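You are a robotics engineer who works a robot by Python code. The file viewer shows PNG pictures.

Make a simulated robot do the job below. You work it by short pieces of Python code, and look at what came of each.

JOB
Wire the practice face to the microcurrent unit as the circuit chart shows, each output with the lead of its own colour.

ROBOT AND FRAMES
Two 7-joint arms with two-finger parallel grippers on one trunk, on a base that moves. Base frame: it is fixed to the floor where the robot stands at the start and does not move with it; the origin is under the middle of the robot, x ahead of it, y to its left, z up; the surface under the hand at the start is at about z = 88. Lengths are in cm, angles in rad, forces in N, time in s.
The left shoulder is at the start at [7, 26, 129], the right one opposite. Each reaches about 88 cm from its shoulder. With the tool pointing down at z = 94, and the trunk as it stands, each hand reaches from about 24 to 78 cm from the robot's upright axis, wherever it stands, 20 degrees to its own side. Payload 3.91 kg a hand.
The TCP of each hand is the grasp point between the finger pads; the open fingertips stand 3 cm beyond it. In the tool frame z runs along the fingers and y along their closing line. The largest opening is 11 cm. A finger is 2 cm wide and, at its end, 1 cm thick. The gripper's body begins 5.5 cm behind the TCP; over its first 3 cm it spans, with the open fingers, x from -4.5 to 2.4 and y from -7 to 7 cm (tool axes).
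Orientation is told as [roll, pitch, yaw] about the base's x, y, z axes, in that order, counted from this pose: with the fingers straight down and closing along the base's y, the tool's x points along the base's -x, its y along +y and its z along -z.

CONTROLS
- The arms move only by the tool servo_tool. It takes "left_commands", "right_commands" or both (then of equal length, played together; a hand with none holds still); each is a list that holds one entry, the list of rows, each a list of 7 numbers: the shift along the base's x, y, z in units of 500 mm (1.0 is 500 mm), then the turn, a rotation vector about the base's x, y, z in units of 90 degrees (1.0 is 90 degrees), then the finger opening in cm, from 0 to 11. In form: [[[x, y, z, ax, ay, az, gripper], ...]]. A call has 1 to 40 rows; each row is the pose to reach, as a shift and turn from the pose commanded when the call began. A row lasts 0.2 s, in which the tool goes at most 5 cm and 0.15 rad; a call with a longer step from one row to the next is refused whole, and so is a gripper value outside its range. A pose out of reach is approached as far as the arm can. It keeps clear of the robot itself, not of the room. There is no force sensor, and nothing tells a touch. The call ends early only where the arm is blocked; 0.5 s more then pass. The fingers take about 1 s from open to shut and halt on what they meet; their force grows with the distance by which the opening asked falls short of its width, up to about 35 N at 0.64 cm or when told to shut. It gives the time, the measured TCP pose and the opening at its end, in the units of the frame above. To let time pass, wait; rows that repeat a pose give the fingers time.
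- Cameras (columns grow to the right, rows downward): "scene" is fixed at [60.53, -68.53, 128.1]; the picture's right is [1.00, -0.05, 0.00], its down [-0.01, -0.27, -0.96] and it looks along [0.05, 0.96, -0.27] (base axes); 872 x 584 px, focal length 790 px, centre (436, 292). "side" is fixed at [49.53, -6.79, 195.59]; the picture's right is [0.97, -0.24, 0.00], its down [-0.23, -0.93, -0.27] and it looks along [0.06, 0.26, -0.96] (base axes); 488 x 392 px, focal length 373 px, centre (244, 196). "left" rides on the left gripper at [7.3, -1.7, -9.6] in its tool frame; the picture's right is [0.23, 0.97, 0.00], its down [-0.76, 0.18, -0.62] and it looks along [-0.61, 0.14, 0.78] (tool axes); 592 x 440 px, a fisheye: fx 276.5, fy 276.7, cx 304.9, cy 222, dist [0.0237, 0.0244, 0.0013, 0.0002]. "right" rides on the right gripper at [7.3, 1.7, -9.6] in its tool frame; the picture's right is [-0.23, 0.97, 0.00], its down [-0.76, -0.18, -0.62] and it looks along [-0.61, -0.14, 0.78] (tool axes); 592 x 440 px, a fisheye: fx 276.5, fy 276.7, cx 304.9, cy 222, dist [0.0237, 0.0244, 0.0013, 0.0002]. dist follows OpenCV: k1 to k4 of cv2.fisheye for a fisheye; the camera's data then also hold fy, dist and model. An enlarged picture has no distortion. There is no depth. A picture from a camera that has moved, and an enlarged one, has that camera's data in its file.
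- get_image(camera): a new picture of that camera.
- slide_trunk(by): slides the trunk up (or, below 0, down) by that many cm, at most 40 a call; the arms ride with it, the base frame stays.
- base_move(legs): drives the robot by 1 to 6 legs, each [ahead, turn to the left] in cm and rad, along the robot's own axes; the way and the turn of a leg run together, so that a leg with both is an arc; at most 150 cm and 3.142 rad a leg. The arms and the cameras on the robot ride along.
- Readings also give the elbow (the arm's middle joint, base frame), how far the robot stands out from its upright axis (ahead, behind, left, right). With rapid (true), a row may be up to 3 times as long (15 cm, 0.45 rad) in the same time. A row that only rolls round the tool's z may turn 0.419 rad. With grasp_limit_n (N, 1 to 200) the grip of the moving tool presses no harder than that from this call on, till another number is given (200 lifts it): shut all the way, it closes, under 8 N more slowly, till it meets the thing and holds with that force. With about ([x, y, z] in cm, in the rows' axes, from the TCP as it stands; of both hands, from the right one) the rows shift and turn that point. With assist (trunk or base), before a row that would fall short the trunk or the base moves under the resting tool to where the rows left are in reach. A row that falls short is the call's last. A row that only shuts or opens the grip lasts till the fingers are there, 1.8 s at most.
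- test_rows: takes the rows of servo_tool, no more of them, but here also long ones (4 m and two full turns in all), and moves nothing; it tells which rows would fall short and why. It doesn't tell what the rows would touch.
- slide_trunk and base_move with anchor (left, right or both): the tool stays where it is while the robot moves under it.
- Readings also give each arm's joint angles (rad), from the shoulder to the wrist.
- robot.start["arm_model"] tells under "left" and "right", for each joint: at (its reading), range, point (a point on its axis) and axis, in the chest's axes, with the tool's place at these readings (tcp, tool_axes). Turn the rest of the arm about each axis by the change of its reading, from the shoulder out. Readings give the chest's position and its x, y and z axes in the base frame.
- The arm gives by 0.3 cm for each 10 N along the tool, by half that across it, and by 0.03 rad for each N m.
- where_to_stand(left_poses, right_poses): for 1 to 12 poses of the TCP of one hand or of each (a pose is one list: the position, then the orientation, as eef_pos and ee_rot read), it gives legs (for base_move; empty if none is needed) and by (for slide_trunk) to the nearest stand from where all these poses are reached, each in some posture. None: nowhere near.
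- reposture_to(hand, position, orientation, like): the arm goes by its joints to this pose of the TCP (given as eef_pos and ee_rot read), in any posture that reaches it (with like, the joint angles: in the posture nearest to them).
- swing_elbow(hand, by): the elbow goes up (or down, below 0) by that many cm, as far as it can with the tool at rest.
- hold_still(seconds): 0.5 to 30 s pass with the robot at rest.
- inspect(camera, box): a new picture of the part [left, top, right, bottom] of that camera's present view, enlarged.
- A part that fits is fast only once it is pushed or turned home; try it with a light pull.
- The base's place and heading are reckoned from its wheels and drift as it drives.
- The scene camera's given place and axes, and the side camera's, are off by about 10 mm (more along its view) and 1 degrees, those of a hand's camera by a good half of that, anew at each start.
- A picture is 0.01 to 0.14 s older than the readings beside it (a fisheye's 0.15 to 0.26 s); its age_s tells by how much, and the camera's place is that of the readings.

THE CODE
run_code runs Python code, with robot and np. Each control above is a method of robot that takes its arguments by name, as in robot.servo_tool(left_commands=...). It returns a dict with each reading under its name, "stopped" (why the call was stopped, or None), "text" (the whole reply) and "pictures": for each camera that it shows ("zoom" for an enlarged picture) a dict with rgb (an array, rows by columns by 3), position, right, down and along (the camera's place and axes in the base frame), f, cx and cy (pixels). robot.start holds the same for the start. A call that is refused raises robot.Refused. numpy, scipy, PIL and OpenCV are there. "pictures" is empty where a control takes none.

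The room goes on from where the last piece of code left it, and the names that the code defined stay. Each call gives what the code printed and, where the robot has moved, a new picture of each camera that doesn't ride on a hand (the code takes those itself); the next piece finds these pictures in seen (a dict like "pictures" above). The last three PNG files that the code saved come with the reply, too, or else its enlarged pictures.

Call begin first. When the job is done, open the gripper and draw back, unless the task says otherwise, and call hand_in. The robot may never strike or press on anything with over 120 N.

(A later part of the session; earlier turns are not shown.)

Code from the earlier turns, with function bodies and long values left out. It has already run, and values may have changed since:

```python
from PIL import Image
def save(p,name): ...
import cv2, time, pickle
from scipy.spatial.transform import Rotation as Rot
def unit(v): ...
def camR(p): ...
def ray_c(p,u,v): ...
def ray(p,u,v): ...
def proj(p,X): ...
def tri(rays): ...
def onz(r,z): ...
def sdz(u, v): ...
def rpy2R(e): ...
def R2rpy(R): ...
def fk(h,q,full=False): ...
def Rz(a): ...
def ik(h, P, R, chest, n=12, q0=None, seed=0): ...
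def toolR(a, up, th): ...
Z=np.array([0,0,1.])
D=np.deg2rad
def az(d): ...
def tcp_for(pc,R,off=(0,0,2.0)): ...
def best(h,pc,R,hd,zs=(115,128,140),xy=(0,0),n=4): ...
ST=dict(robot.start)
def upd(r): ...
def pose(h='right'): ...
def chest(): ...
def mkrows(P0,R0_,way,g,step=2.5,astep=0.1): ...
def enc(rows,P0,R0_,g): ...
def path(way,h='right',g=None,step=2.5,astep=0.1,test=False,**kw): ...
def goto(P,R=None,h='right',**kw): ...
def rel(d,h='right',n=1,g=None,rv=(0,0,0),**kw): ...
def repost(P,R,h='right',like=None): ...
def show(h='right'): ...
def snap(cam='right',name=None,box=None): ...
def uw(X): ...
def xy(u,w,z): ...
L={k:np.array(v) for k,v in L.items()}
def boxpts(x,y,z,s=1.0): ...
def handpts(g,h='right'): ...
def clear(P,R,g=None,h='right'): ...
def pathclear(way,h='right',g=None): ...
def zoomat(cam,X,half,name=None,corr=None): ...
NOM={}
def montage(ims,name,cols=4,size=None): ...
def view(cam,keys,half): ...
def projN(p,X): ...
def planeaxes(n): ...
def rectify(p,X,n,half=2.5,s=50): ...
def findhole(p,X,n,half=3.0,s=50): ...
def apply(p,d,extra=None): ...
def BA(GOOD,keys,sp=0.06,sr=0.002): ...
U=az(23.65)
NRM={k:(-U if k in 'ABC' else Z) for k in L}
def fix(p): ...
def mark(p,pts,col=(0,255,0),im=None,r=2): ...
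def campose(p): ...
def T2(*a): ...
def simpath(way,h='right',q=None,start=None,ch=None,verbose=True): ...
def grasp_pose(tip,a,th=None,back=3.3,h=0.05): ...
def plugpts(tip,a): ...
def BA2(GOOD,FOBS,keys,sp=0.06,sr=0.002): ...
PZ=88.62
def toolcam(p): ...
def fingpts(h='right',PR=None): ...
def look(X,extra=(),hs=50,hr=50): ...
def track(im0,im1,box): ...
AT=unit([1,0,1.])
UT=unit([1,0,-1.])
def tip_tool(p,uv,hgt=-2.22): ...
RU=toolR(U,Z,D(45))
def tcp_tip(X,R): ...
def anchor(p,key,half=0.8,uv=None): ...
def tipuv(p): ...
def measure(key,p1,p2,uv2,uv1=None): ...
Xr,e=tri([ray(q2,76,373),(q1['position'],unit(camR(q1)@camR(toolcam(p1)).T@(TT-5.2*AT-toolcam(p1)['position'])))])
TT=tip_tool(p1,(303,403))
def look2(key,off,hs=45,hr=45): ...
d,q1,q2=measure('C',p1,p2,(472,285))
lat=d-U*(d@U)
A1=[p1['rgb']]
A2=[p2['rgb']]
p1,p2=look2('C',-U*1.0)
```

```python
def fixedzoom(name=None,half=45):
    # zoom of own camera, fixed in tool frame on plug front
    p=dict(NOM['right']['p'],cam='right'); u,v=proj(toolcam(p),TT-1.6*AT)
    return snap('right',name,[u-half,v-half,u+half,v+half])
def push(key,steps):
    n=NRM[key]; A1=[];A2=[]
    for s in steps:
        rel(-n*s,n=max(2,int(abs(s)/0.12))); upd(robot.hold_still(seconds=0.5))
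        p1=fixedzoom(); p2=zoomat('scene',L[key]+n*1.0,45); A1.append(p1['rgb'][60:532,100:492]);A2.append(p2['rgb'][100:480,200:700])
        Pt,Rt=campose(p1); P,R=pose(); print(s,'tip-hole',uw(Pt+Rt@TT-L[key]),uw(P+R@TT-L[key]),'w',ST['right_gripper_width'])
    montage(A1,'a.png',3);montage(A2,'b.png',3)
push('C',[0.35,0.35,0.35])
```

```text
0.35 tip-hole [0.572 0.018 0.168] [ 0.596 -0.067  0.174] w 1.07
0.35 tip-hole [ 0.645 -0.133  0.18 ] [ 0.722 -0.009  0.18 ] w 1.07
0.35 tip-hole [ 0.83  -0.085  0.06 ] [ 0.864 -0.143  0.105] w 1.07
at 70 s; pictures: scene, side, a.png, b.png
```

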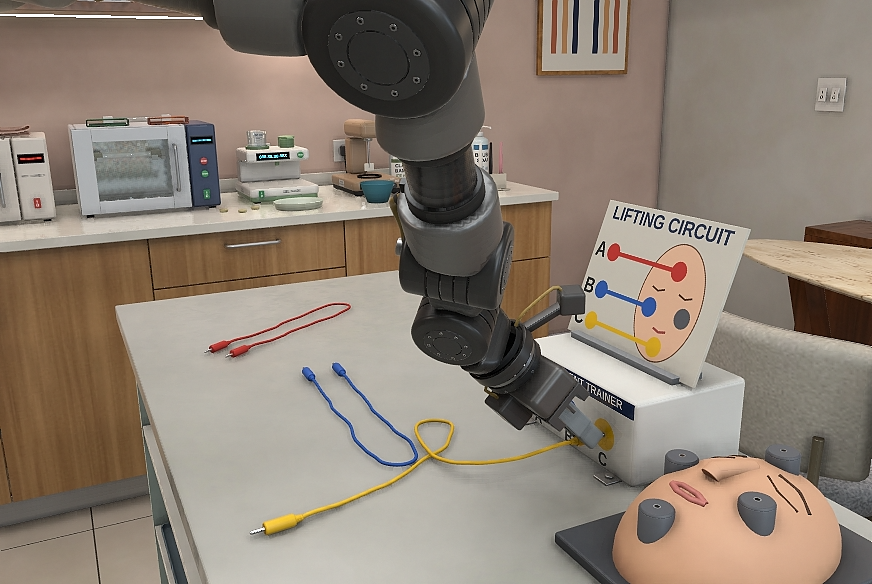

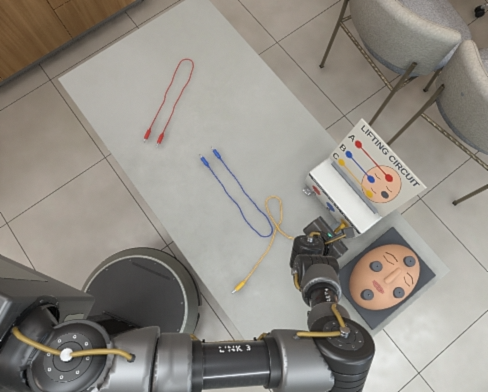

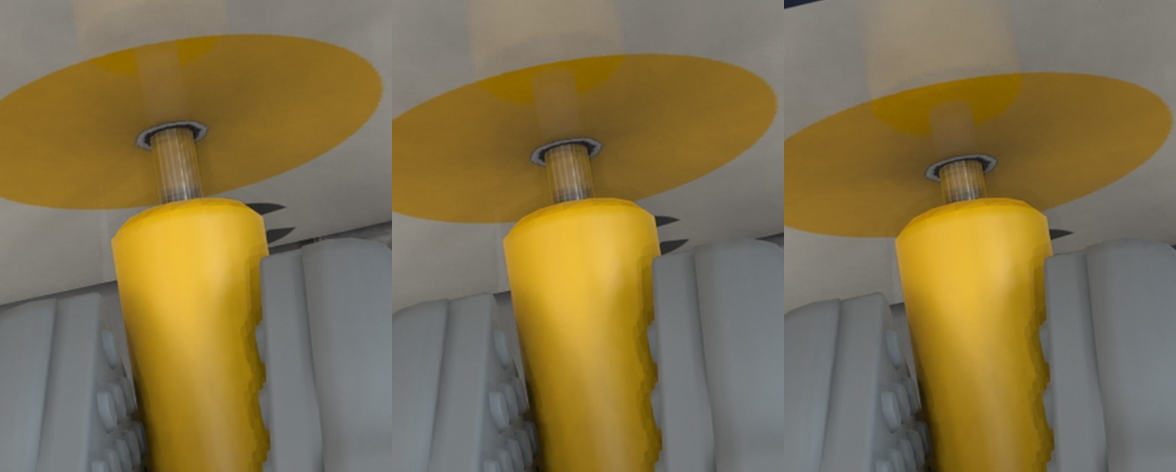

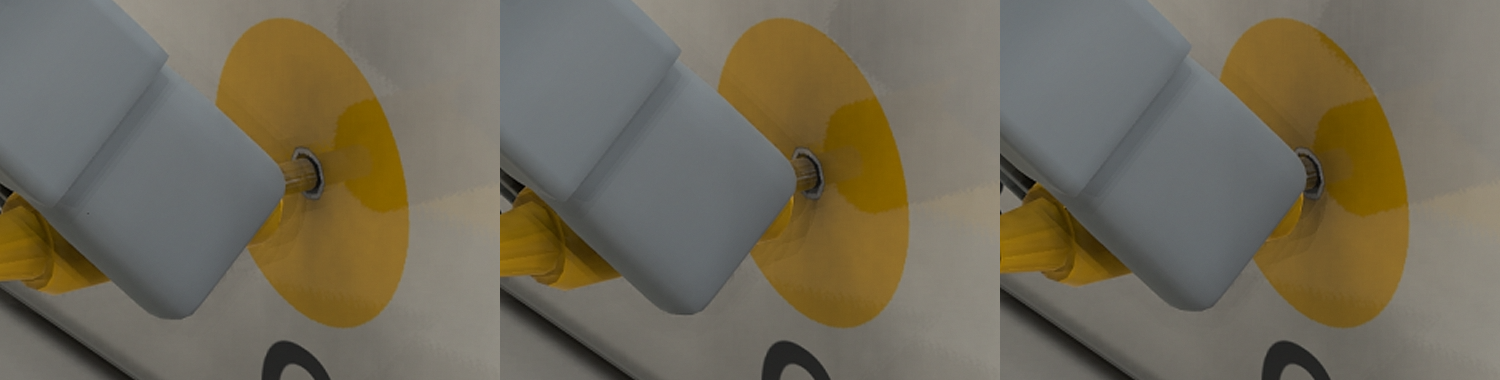

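```python
show()
def holetool(p,key):
    # hole position in the tool frame, taken on the plug's axis plane
    q=toolcam(p); n=-AT; X=TT-AT*0.8
    uv,sc,Xh,r0=findhole(q,X,n,half=0.8); return uv,sc
def step(key,dv,A):
    n=NRM[key]; rel(dv,n=max(2,int(np.linalg.norm(dv)/0.12))); upd(robot.hold_still(seconds=0.5))
    p1=fixedzoom(); p2=zoomat('scene',L[key]+n*1.0,45); A[0].append(p1['rgb'][60:532,100:492]);A[1].append(p2['rgb'][100:480,200:700])
    Pt,Rt=campose(p1); P,R=pose(); print(uw(dv),'tip-hole',uw(Pt+Rt@TT-L[key]),uw(P+R@TT-L[key]),'rot',ST['right_ee_rot'],'w',ST['right_gripper_width'])
def steps(key,dvs):
    A=([],[])
    for dv in dvs: step(key,np.array(dv,float),A)
    montage(A[0],'a.png',3);montage(A[1],'b.png',3)
steps('C',[-Z*0.1,-Z*0.1,U*0.25])
```

```text
right [77.69  5.23 94.46] [ 0.002  0.775 -2.723] w 1.07 q [ 1.18   1.206 -2.119  1.595 -0.038 -0.7   -0.962] el [61.23, -18.16, 132.62] chest [-0.12, 0.05, 140.34] t 69.7
[ 0.   0.  -0.1] tip-hole [ 0.872 -0.003  0.086] [ 0.902 -0.146  0.11 ] rot [0.003, 0.778, -2.722] w 1.07
[ 0.   0.  -0.1] tip-hole [ 0.878 -0.046  0.085] [ 0.902 -0.146  0.109] rot [0.001, 0.782, -2.725] w 1.07
[ 0.25 -0.    0.  ] tip-hole [ 1.323 -0.102  0.148] [ 1.325 -0.179  0.079] rot [0.001, 0.782, -2.725] w 1.07
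at 73 s; pictures: scene, side, a.png, b.png
```

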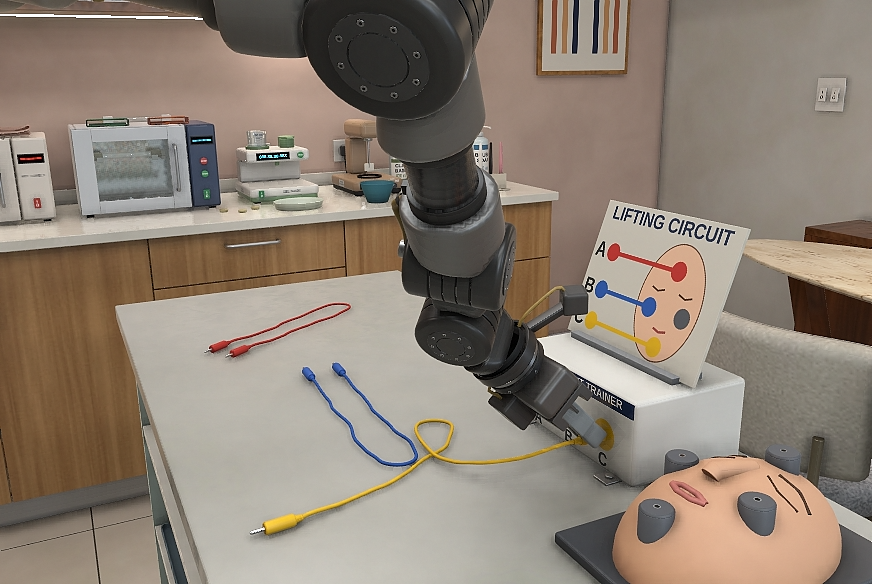

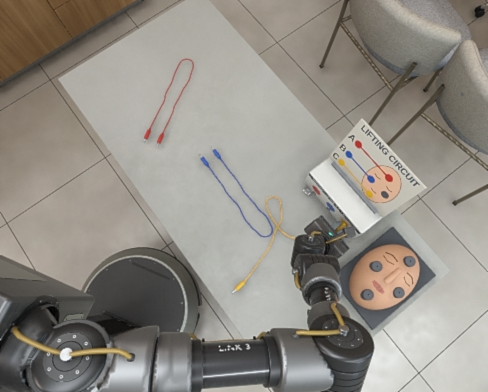

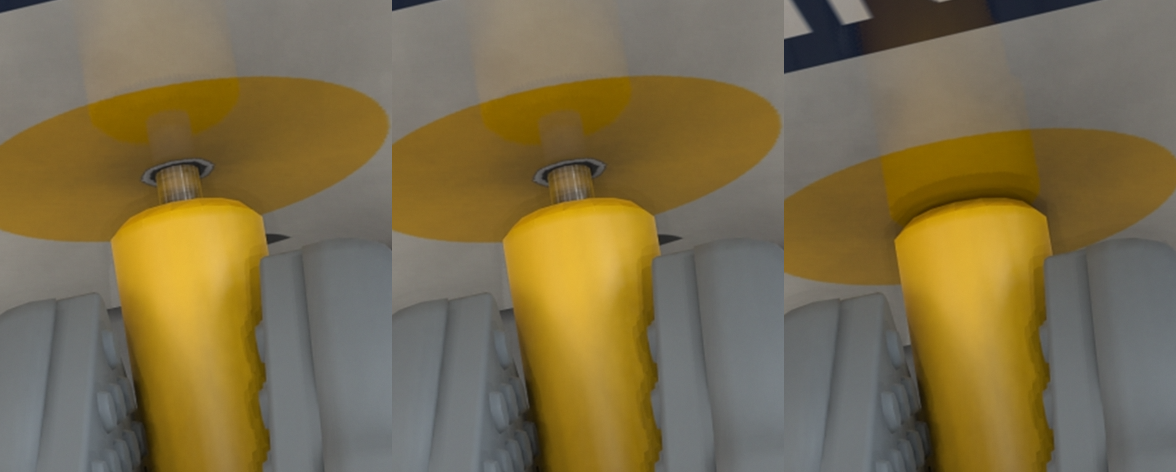

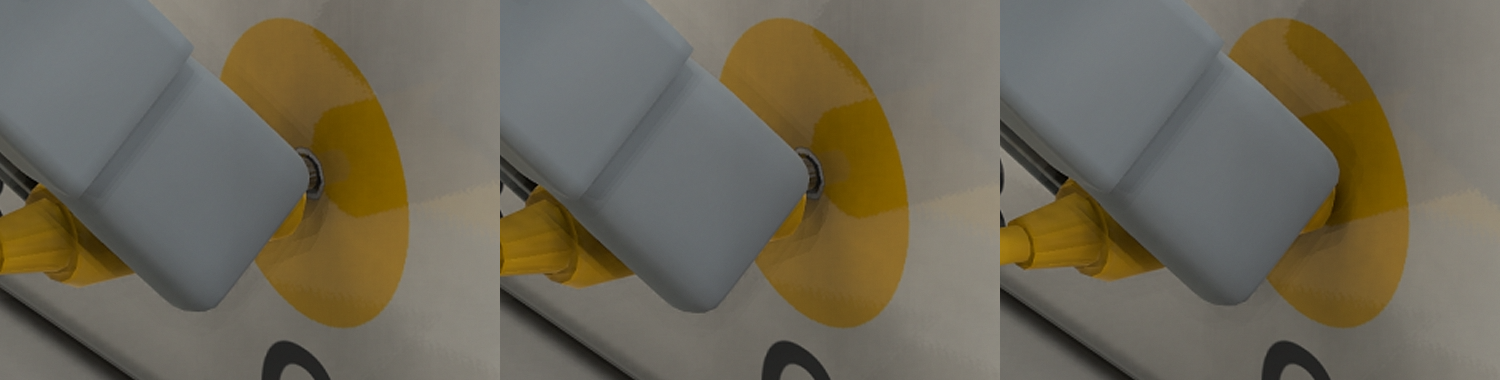

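```python
steps('C',[U*0.15,-U*0.55+Z*0.15,-U*0.15])
```

```text
[0.15 0.   0.  ] tip-hole [ 1.289 -0.125  0.151] [ 1.367 -0.162  0.074] rot [0.0, 0.785, -2.724] w 1.07
[-0.55 -0.    0.15] tip-hole [1.315 0.023 0.076] [ 1.364 -0.183  0.078] rot [0.001, 0.788, -2.728] w 1.07
[-0.15 -0.   -0.  ] tip-hole [ 1.408 -0.093  0.165] [ 1.361 -0.179  0.073] rot [0.0, 0.789, -2.731] w 1.07
at 77 s; pictures: scene, side, a.png, b.png
```

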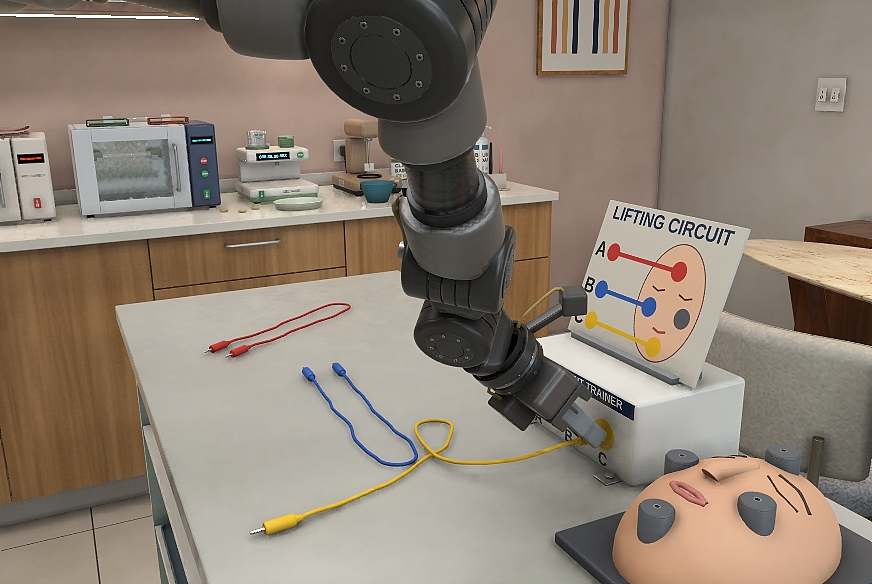

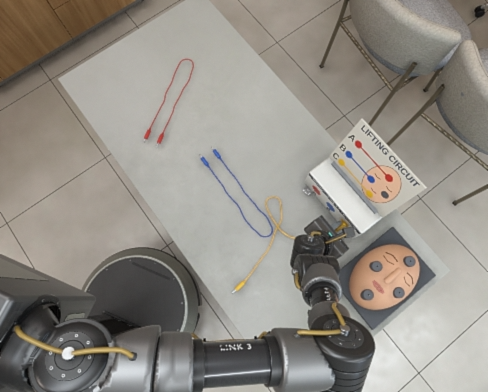

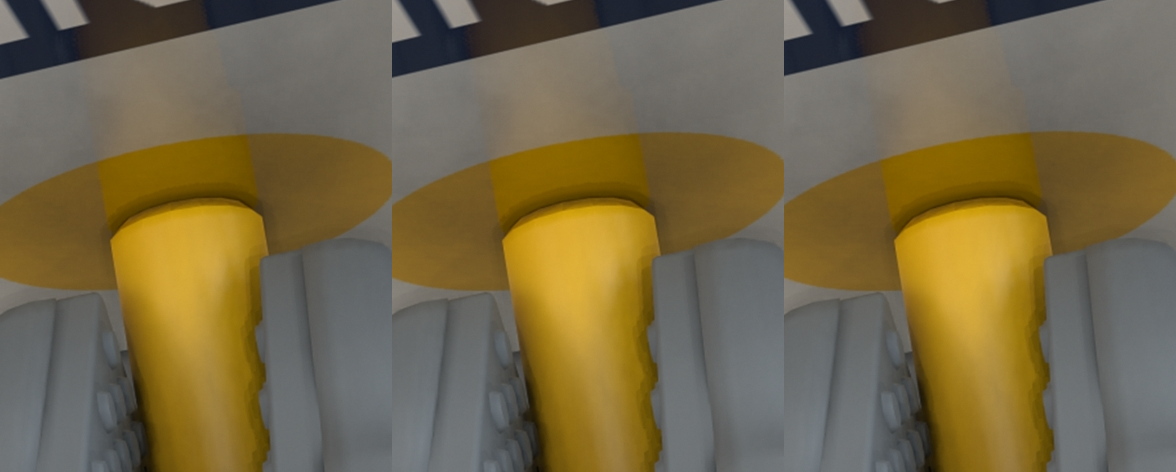

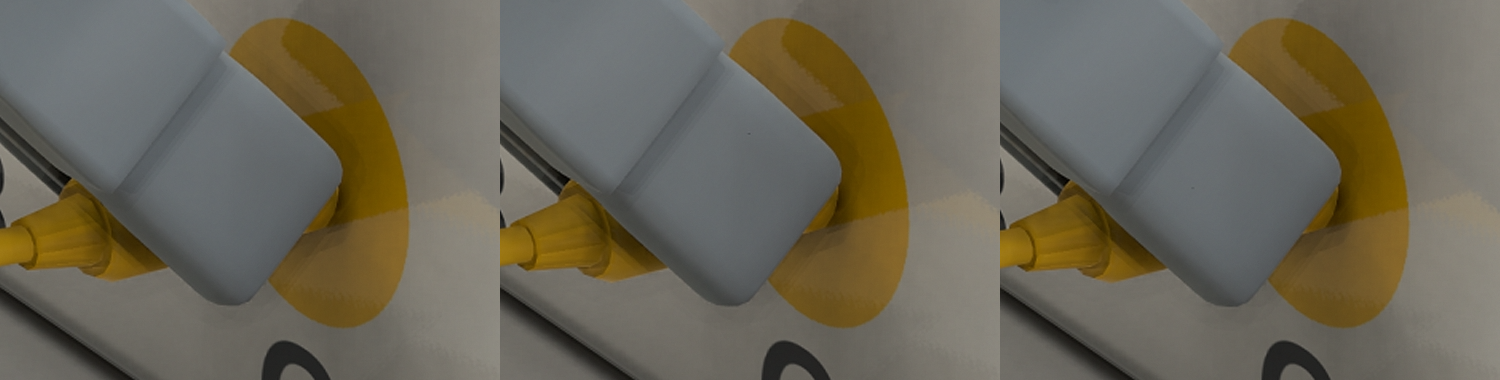

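```python
rel(U*0.15,n=2); rel([0,0,0],g=3.0,n=2); P,R=pose()
rel(-R[:,2]*3+Z*1,n=4); rel(-U*2+Z*3,n=3); show()
p1=zoomat('right',L['C']-U*1.5,50,'a.png'); p2=zoomat('scene',L['C']-U*1.5,50,'b.png')
```

```text
right [ 74.23   3.83 100.5 ] [-0.006  0.781 -2.73 ] w 2.97 q [ 1.262  1.377 -2.059  1.876 -0.148 -0.827 -1.002] el [60.34, -23.41, 136.01] chest [0.04, 0.04, 140.56] t 80.6
at 81 s; pictures: scene, side, a.png, b.png
```

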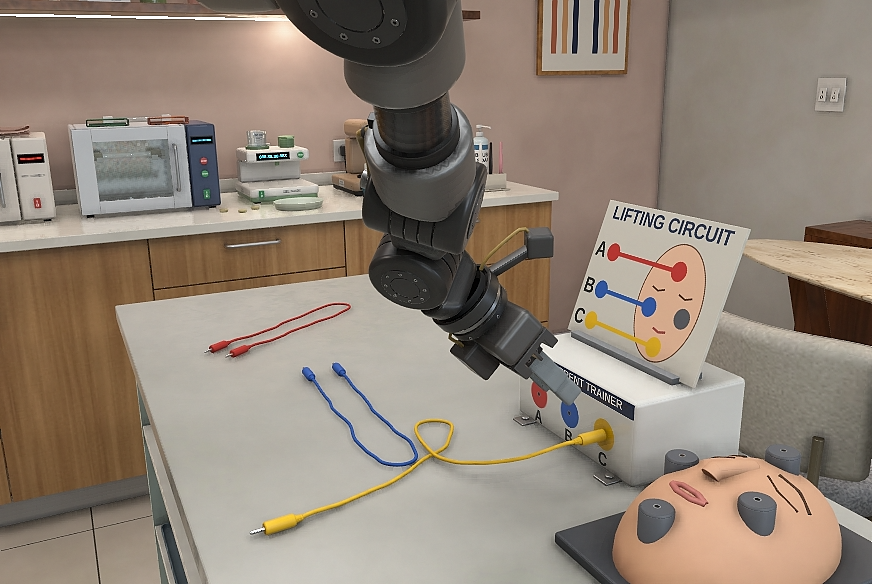

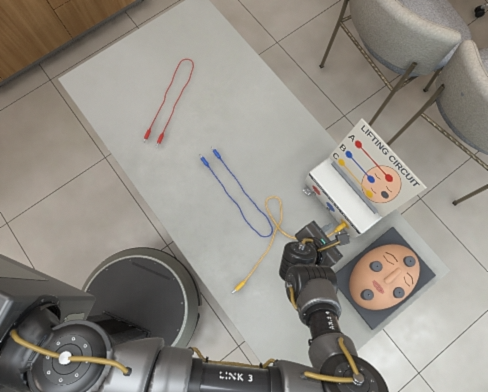

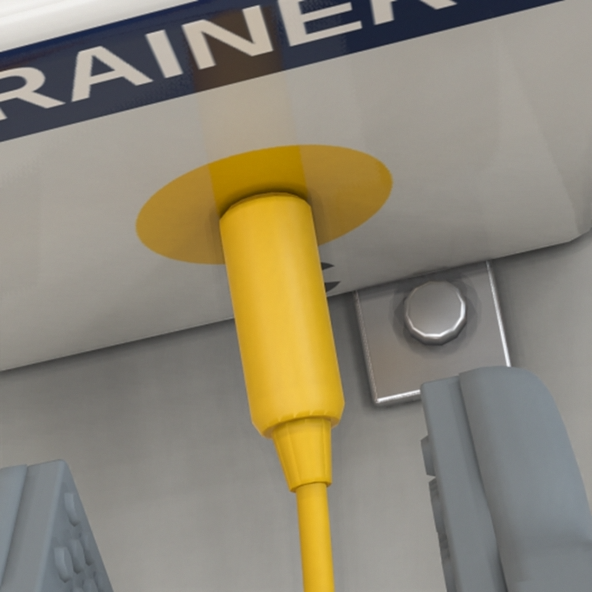

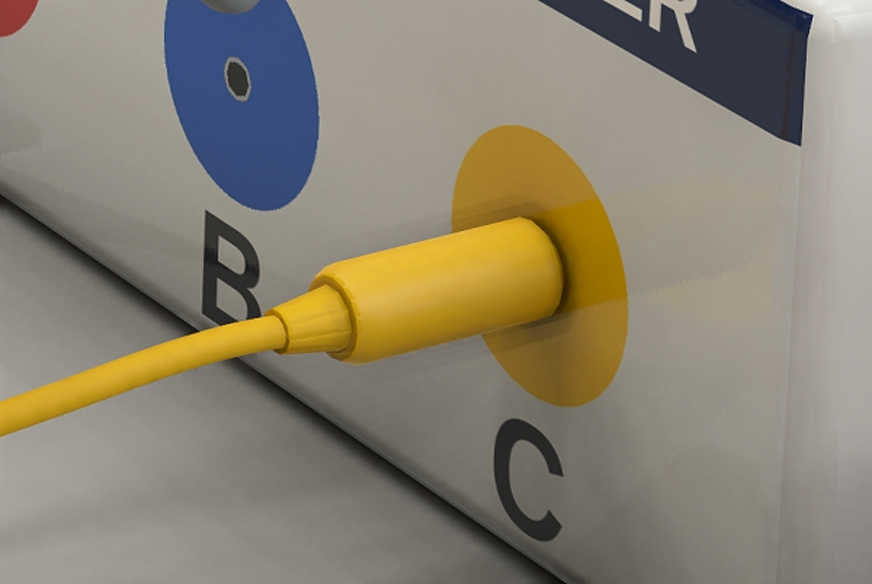

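```python
Rb=toolR(az(108),Z,D(45))
Wy=[((66,10,102),toolR(az(40),Z,D(40))),((52,33,97),Rb)]
print(pathclear(Wy,g=3)); t=path(Wy,test=True); print(t)
if 'every row' in t:
    path(Wy); show()
    p1=zoomat('right',[50.3,36.3,88.6],75,'a.png'); p2=zoomat('scene',[50.3,36.3,88.6],45,'b.png')
```

```text
{'fing': (6.2, 'table'), 'body': (6.5, 'face'), 'cam': (15.5, 'face')}
every row is in reach
right [51.94 33.11 96.94] [ 0.002  0.788 -1.254] w 2.97 q [ 1.286  0.792 -2.079  1.606 -0.086 -0.052 -1.836] el [61.55, -2.48, 131.33] chest [0.02, 0.11, 140.57] t 84.5
at 85 s; pictures: scene, side, a.png, b.png
```

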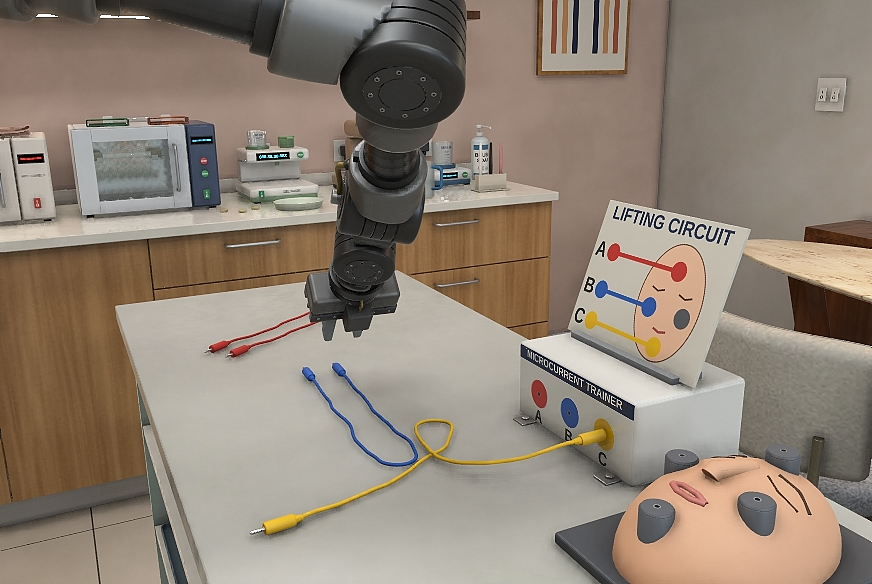

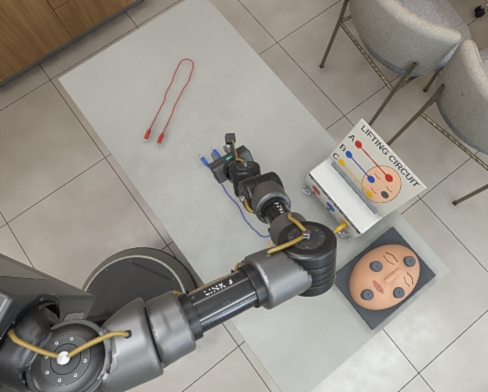

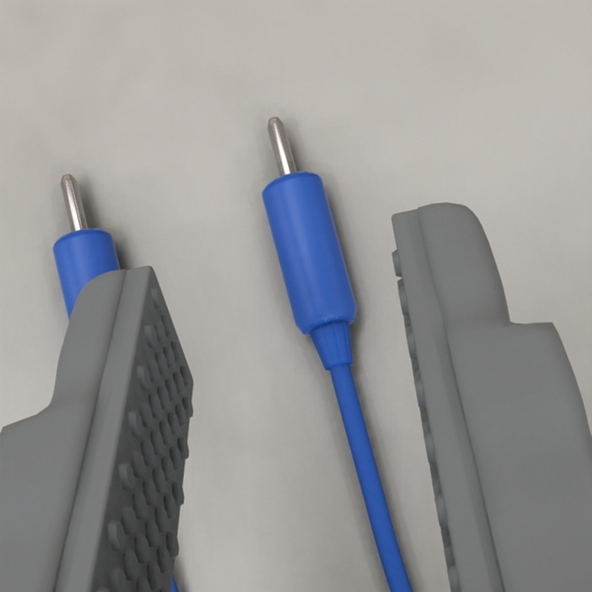

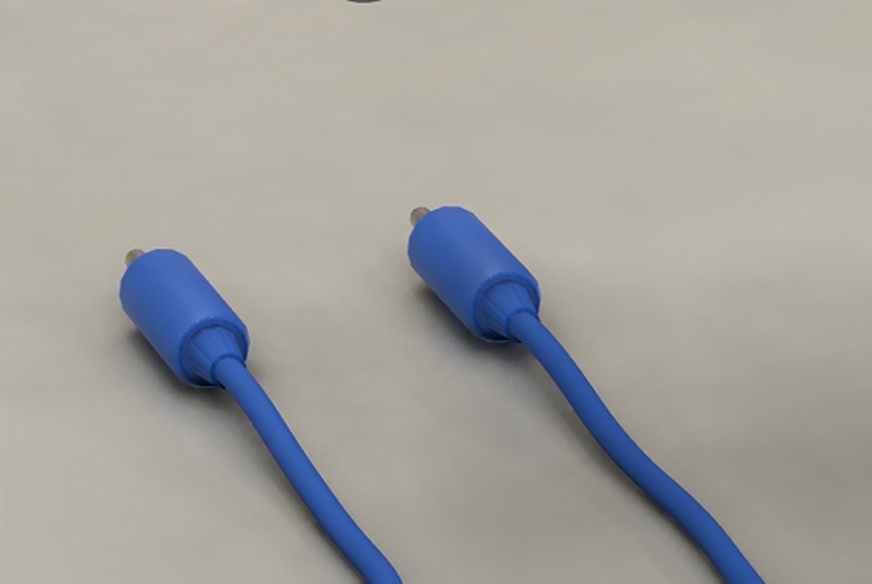

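```python
def plug_on_table(p,uvt,uvr):
    q=fix(p); t=onz(ray(q,*uvt),PZ); r_=onz(ray(q,*uvr),PZ); a=unit(t-r_)
    print('tip',t,'len',np.linalg.norm(t-r_),'az',np.degrees(np.arctan2(a[1],a[0]))); return t,a
tip,a=plug_on_table(p1,(274,117),(340,366))
print(onz(ray(fix(p2),521,322),PZ), tip-a*5.2, onz(ray(fix(p2),418,213),PZ))
def approach(tip,a,h=0.35,g=3.0):
    Pg,Rg=grasp_pose(tip,a,h=h); Wy=[(Pg+Z*2,Rg),(Pg,Rg)]
    t=path(Wy,test=True); assert 'every row' in t,t
    goto(*Wy[0],g=g); goto(*Wy[1],step=0.8); upd(robot.hold_still(seconds=0.5)); show()
    return look(tip-a*2.5,plugpts(tip,a),hr=58)
p1,p2=approach(tip,a)
```

```text
tip [49.443 39.782 88.62 ] len 5.168225455918032 az 112.69148744494082
[51.599 34.924 88.62 ] [51.449 34.984 88.62 ] [49.677 39.55  88.62 ]
right [51.26 35.35 91.07] [ 0.001  0.787 -1.176] w 2.97 q [ 1.173  0.653 -2.075  1.353 -0.031  0.094 -1.899] el [58.84, 1.53, 126.88] chest [-0.0, 0.05, 140.61] t 87.4
at 87 s; pictures: scene, side, a.png, b.png
```

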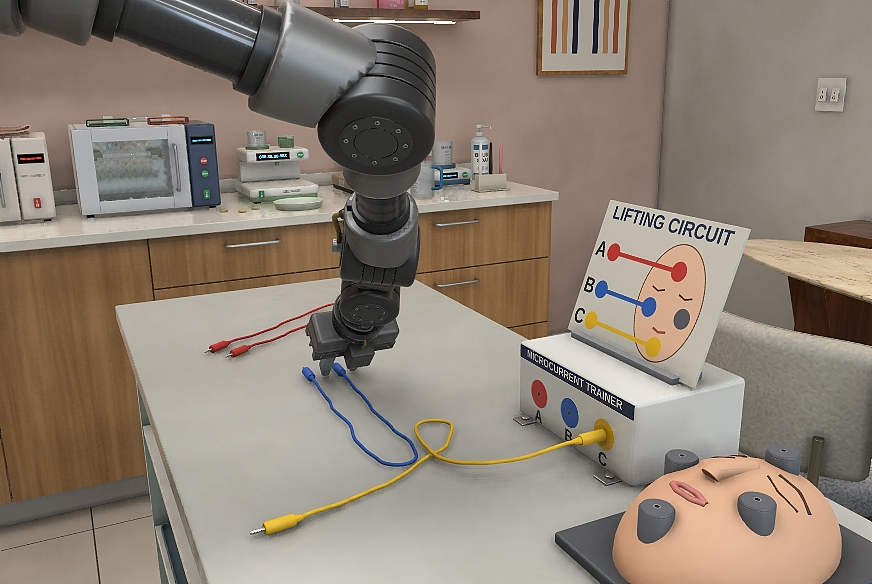

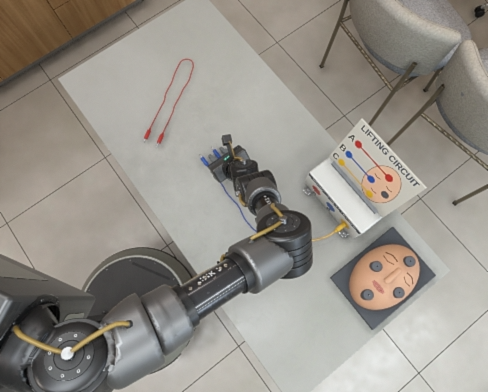

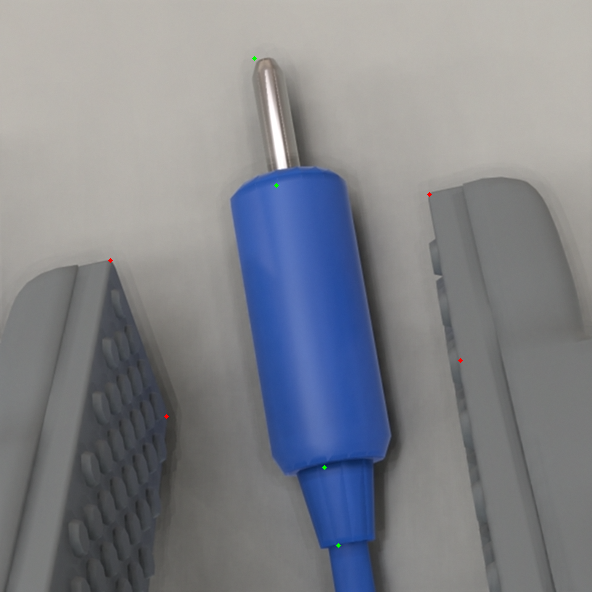

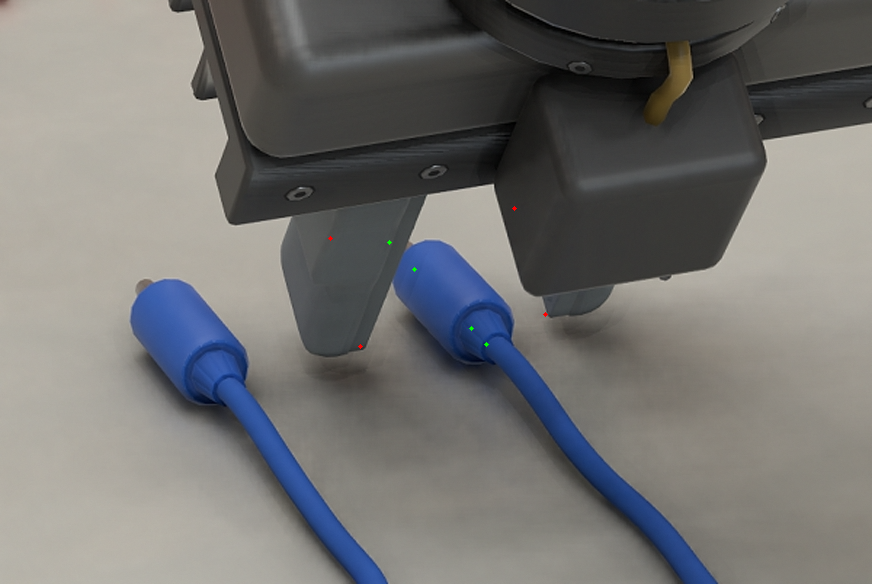

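```python
def finish_grasp(p1,uvt,uvr,fwd=4.80,lift=4):
    global TT
    P,R=pose(); Pc,Rc=campose(p1); zt=(P[2]+Pc[2])/2
    hg=PZ-zt; t=tip_tool(p1,uvt,hg); r_=tip_tool(p1,uvr,hg); ln=np.linalg.norm(t-r_); ax=unit(t-r_)
    c=t-ax*3.3; yaw=np.arcsin(ax[1])
    print('z',P[2],Pc[2],'len',ln,'tip fwd',t@AT,'lat',c[1],'yaw',np.degrees(yaw))
    dv=R@(AT*(t@AT-fwd)+np.array([0,c[1],0])); dv[2]=90.86-zt
    rv=Z*yaw*np.sign(np.cross(R@AT,R[:,1])[2]); print('move',dv,rv)
    rel(dv,n=2,rv=rv); rel([0,0,0],g=1.8,n=2); rel([0,0,0],g=0,n=3); show()
    zz=pose()[0][2]
    rel([0,0,lift],n=4); show()
    TT=fwd*AT-2.24*UT
    return fixedzoom('c.png')
p3=finish_grasp(p1,(265,58),(348,544))
print(tipuv(p3))
```

```text
z 91.07 91.11045839370253 len 5.182495726084736 tip fwd 4.930186257028808 lat 0.14816376670783274 yaw 0.02677057765023738
move [ 0.087  0.177 -0.23 ] [-0. -0. -0.]
right [51.23 35.73 90.78] [-0.003  0.779 -1.18 ] w 1.08 q [ 1.171  0.642 -2.073  1.332 -0.04   0.105 -1.892] el [58.71, 2.16, 126.75] chest [-0.0, 0.05, 140.61] t 90.4
right [51.38 35.62 94.85] [-0.002  0.779 -1.178] w 1.09 q [ 1.262  0.693 -2.086  1.457 -0.089  0.059 -1.861] el [60.32, 1.17, 129.81] chest [-0.08, 0.03, 140.76] t 91.6
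[262.521 118.507]
at 92 s; pictures: scene, side, c.png
```

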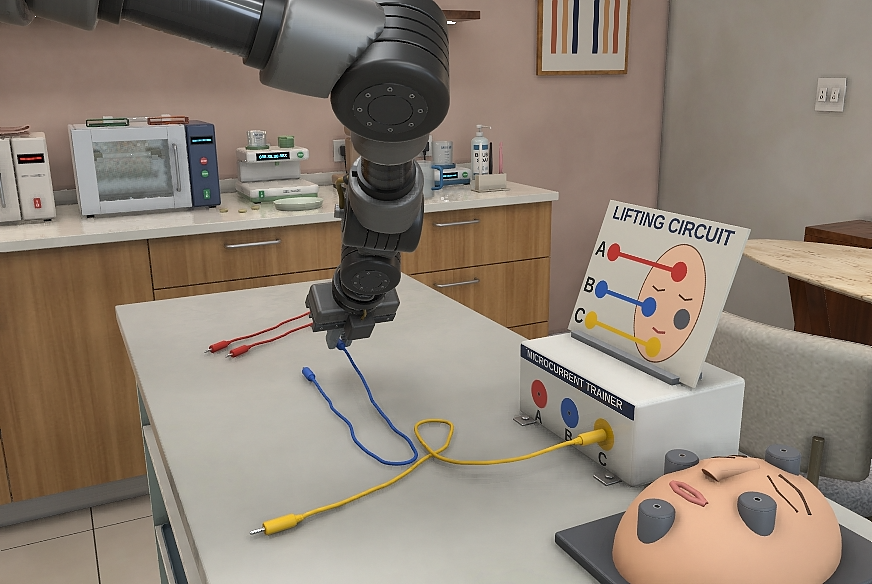

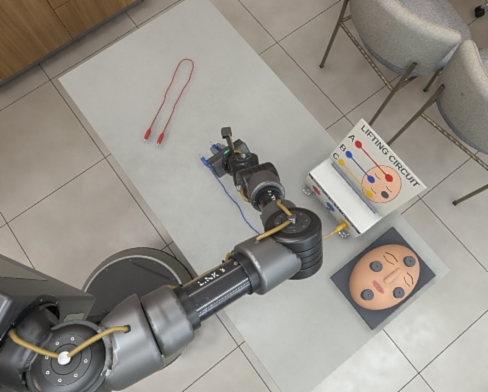

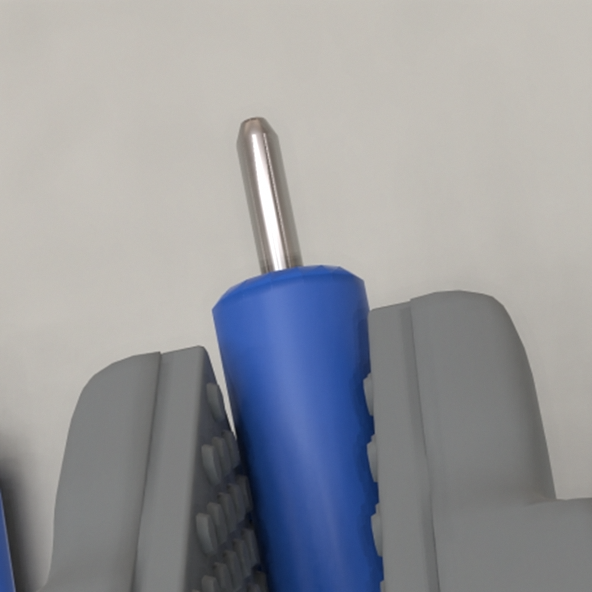

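```python
TT=tip_tool(p3,(252,118),-2.27); b=tip_tool(p3,(282,275),-2.27); print(TT,b,unit(TT-b))
Wy=[((60,31,100),toolR(az(65),Z,D(42))),((68,18,99),toolR(az(30),Z,D(45))),(tcp_tip(L['B']-U*2,RU),RU)]
print(pathclear(Wy,g=1.1)); t=path(Wy,test=True); print(t)
if 'every row' in t:
    path(Wy); upd(robot.hold_still(seconds=0.5)); show()
    p1,p2=look2('B',-U*3,hs=55,hr=75)
```

```text
[ 1.815 -0.087  5.025] [ 0.872 -0.059  4.082] [ 0.707 -0.021  0.707]
{'fing': (3.5, 'table'), 'body': (6.8, 'face'), 'cam': (12.1, 'chart1')}
every row is in reach
right [72.64  9.65 94.48] [ 0.003  0.786 -2.721] w 1.09 q [ 1.119  1.143 -2.023  1.721 -0.091 -0.899 -0.935] el [61.2, -16.1, 131.27] chest [-0.01, -0.01, 140.56] t 96.8
pred tip 295.6139429642799 243.76563597259923
at 97 s; pictures: scene, side, a.png, b.png
```

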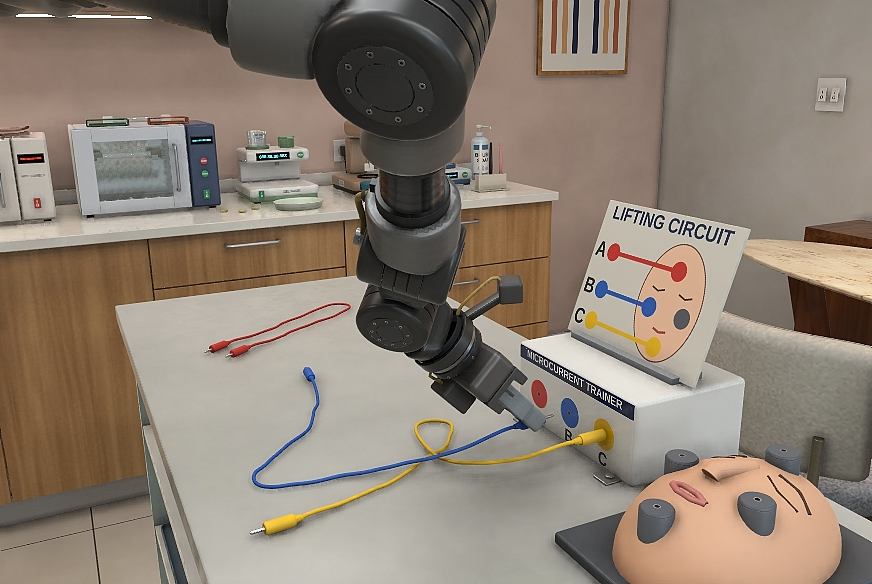

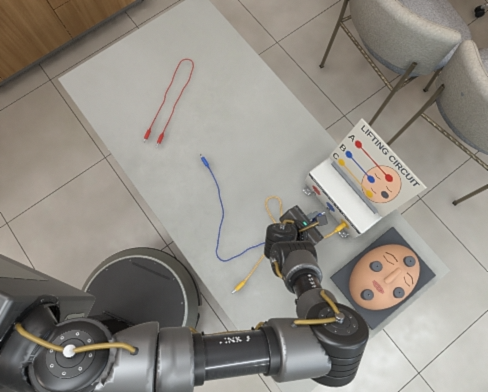

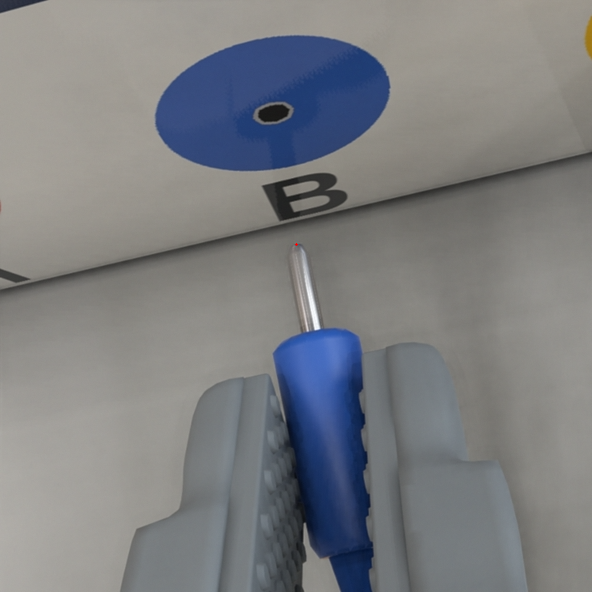

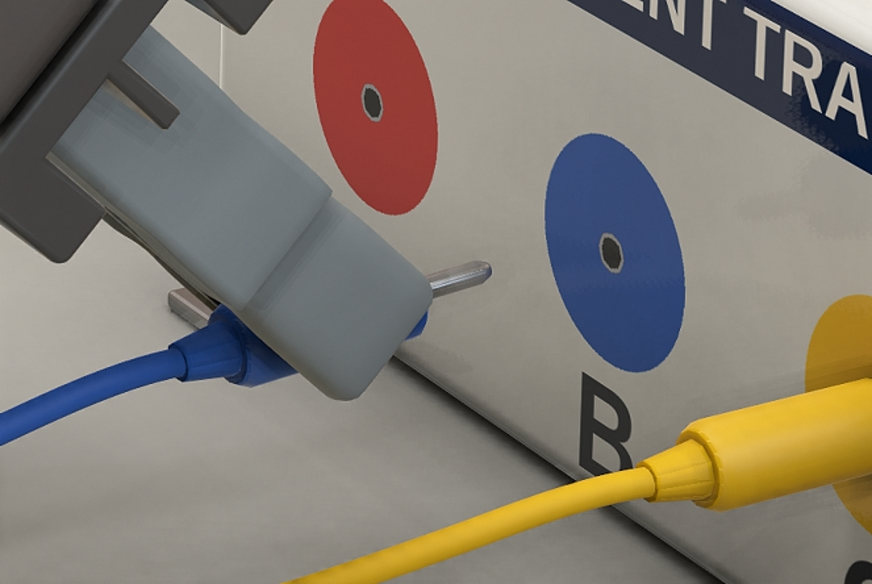

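```python
def plugdir(key,d,q1,q2,uvb1,uvr2):
    # plane through hand cam and pin axis, met by the scene ray to the relief end
    X=L[key]+d; o,db=ray(q1,*uvb1); n=np.cross(unit(X-o),db); o2,d2=ray(q2,*uvr2)
    Xr=o2+d2*((o-o2)@n)/(d2@n); ax=X-Xr; print('  axis (u,w,z)',uw(unit(ax)),'len',np.linalg.norm(ax)); return unit(ax)
d,q1,q2=measure('B',p1,p2,(490,269),(296,244))
ax=plugdir('B',d,q1,q2,(311,331),(177,364))
def align(key,d,ax,gap,n=4):
    tgt=-NRM[key]; rv=np.cross(ax,tgt); P,R=pose()
    dv=-d+NRM[key]*gap; dv=dv-(Rot.from_rotvec(rv).as_matrix()-np.eye(3))@(R@TT)
    print('turn deg',np.degrees(rv),'move',uw(dv)); rel(dv,n=n,rv=rv); upd(robot.hold_still(seconds=0.5)); show()
align('B',d,ax,0.3)
p1,p2=look2('B',-U*1.0)
```

```text
hole in right [273. 113.] score 0.85 shift [ 0.057 -0.008  0.025]
  hole in scene [610.9 252.7] score 0.61 shift [ 0.001 -0.001 -0.001]
  tip px [296 244] tip-hole (u,w,z) [-2.116 -0.056  0.206] resid [0.019 0.019]
  axis (u,w,z) [ 0.997 -0.006  0.071] len 5.096939032423299
turn deg [-1.642  3.751  0.315] move [1.991 0.03  0.134]
right [74.2  10.57 94.39] [-0.002  0.716 -2.722] w 1.09 q [ 1.15   1.127 -1.969  1.644 -0.267 -0.782 -0.853] el [61.48, -15.39, 131.7] chest [-0.03, 0.02, 140.56] t 98.6
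pred tip 273.3058513035578 248.22478892300285
at 99 s; pictures: scene, side, a.png, b.png
```

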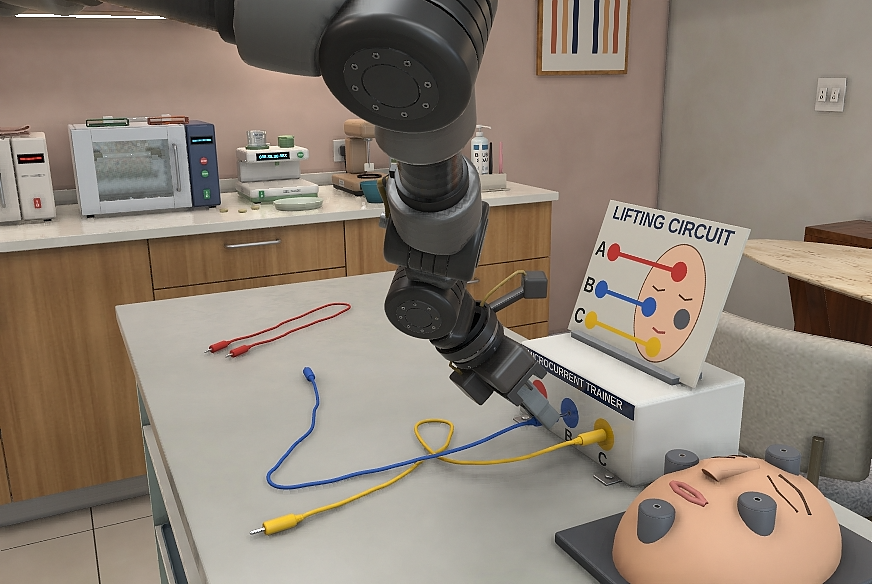

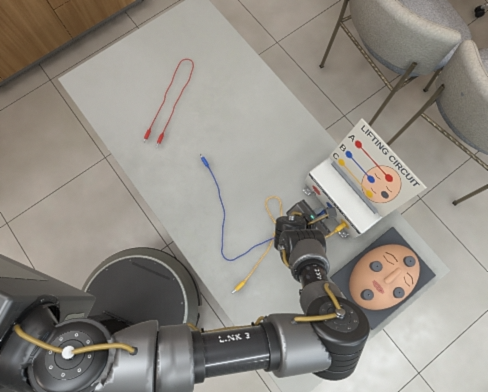

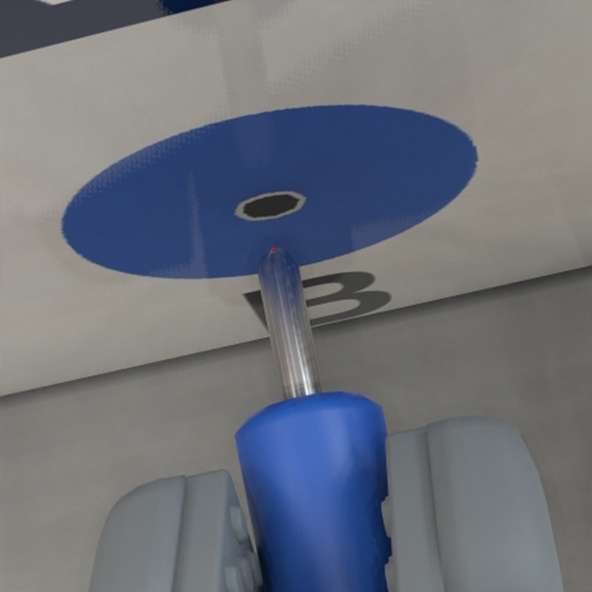

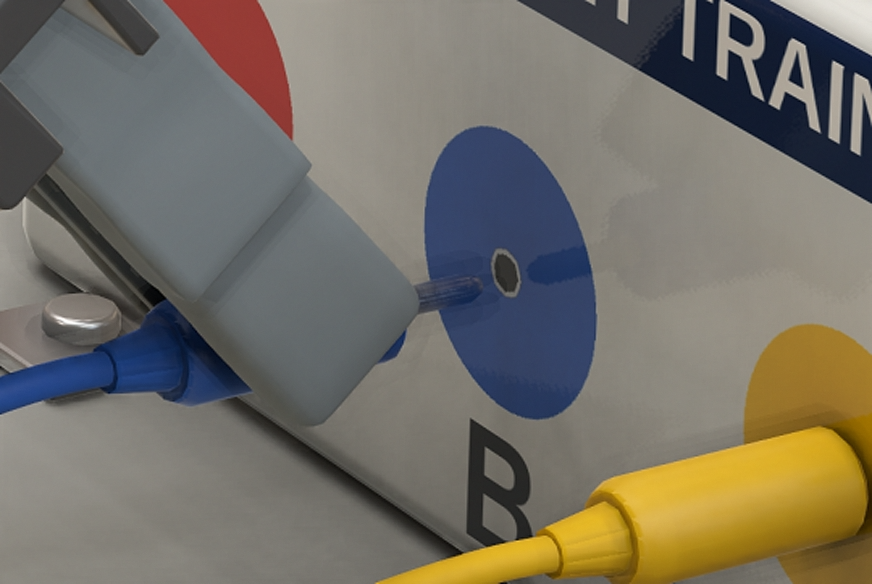

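```python
d,q1,q2=measure('B',p1,p2,(481,286))
ax=plugdir('B',d,q1,q2,(301,395),(106,369))
lat=d-U*(d@U)
steps('B',[-lat-U*(d@U+0.08),U*0.5,U*0.5-Z*0.05])
```

```text
hole in right [270.1 205.7] score 0.66 shift [-0.034 -0.041 -0.021]
  hole in scene [505.4 272.7] score 0.52 shift [ 0.    -0.001 -0.003]
  tip px [273.3 248.2] tip-hole (u,w,z) [-0.307  0.047 -0.124] resid [0.003 0.003]
  axis (u,w,z) [ 1.     0.016 -0.017] len 5.148863675692947
[ 0.227 -0.047  0.124] tip-hole [-0.064  0.112  0.01 ] [-0.08   0.12  -0.059] rot [-0.002, 0.716, -2.722] w 1.09
[ 0.5 -0.   0. ] tip-hole [ 0.365  0.138 -0.   ] [ 0.394  0.047 -0.032] rot [-0.004, 0.711, -2.722] w 1.09
[ 0.5  -0.   -0.05] tip-hole [ 0.793  0.111 -0.062] [ 0.8    0.019 -0.013] rot [-0.005, 0.713, -2.722] w 1.09
at 103 s; pictures: scene, side, a.png, b.png
```

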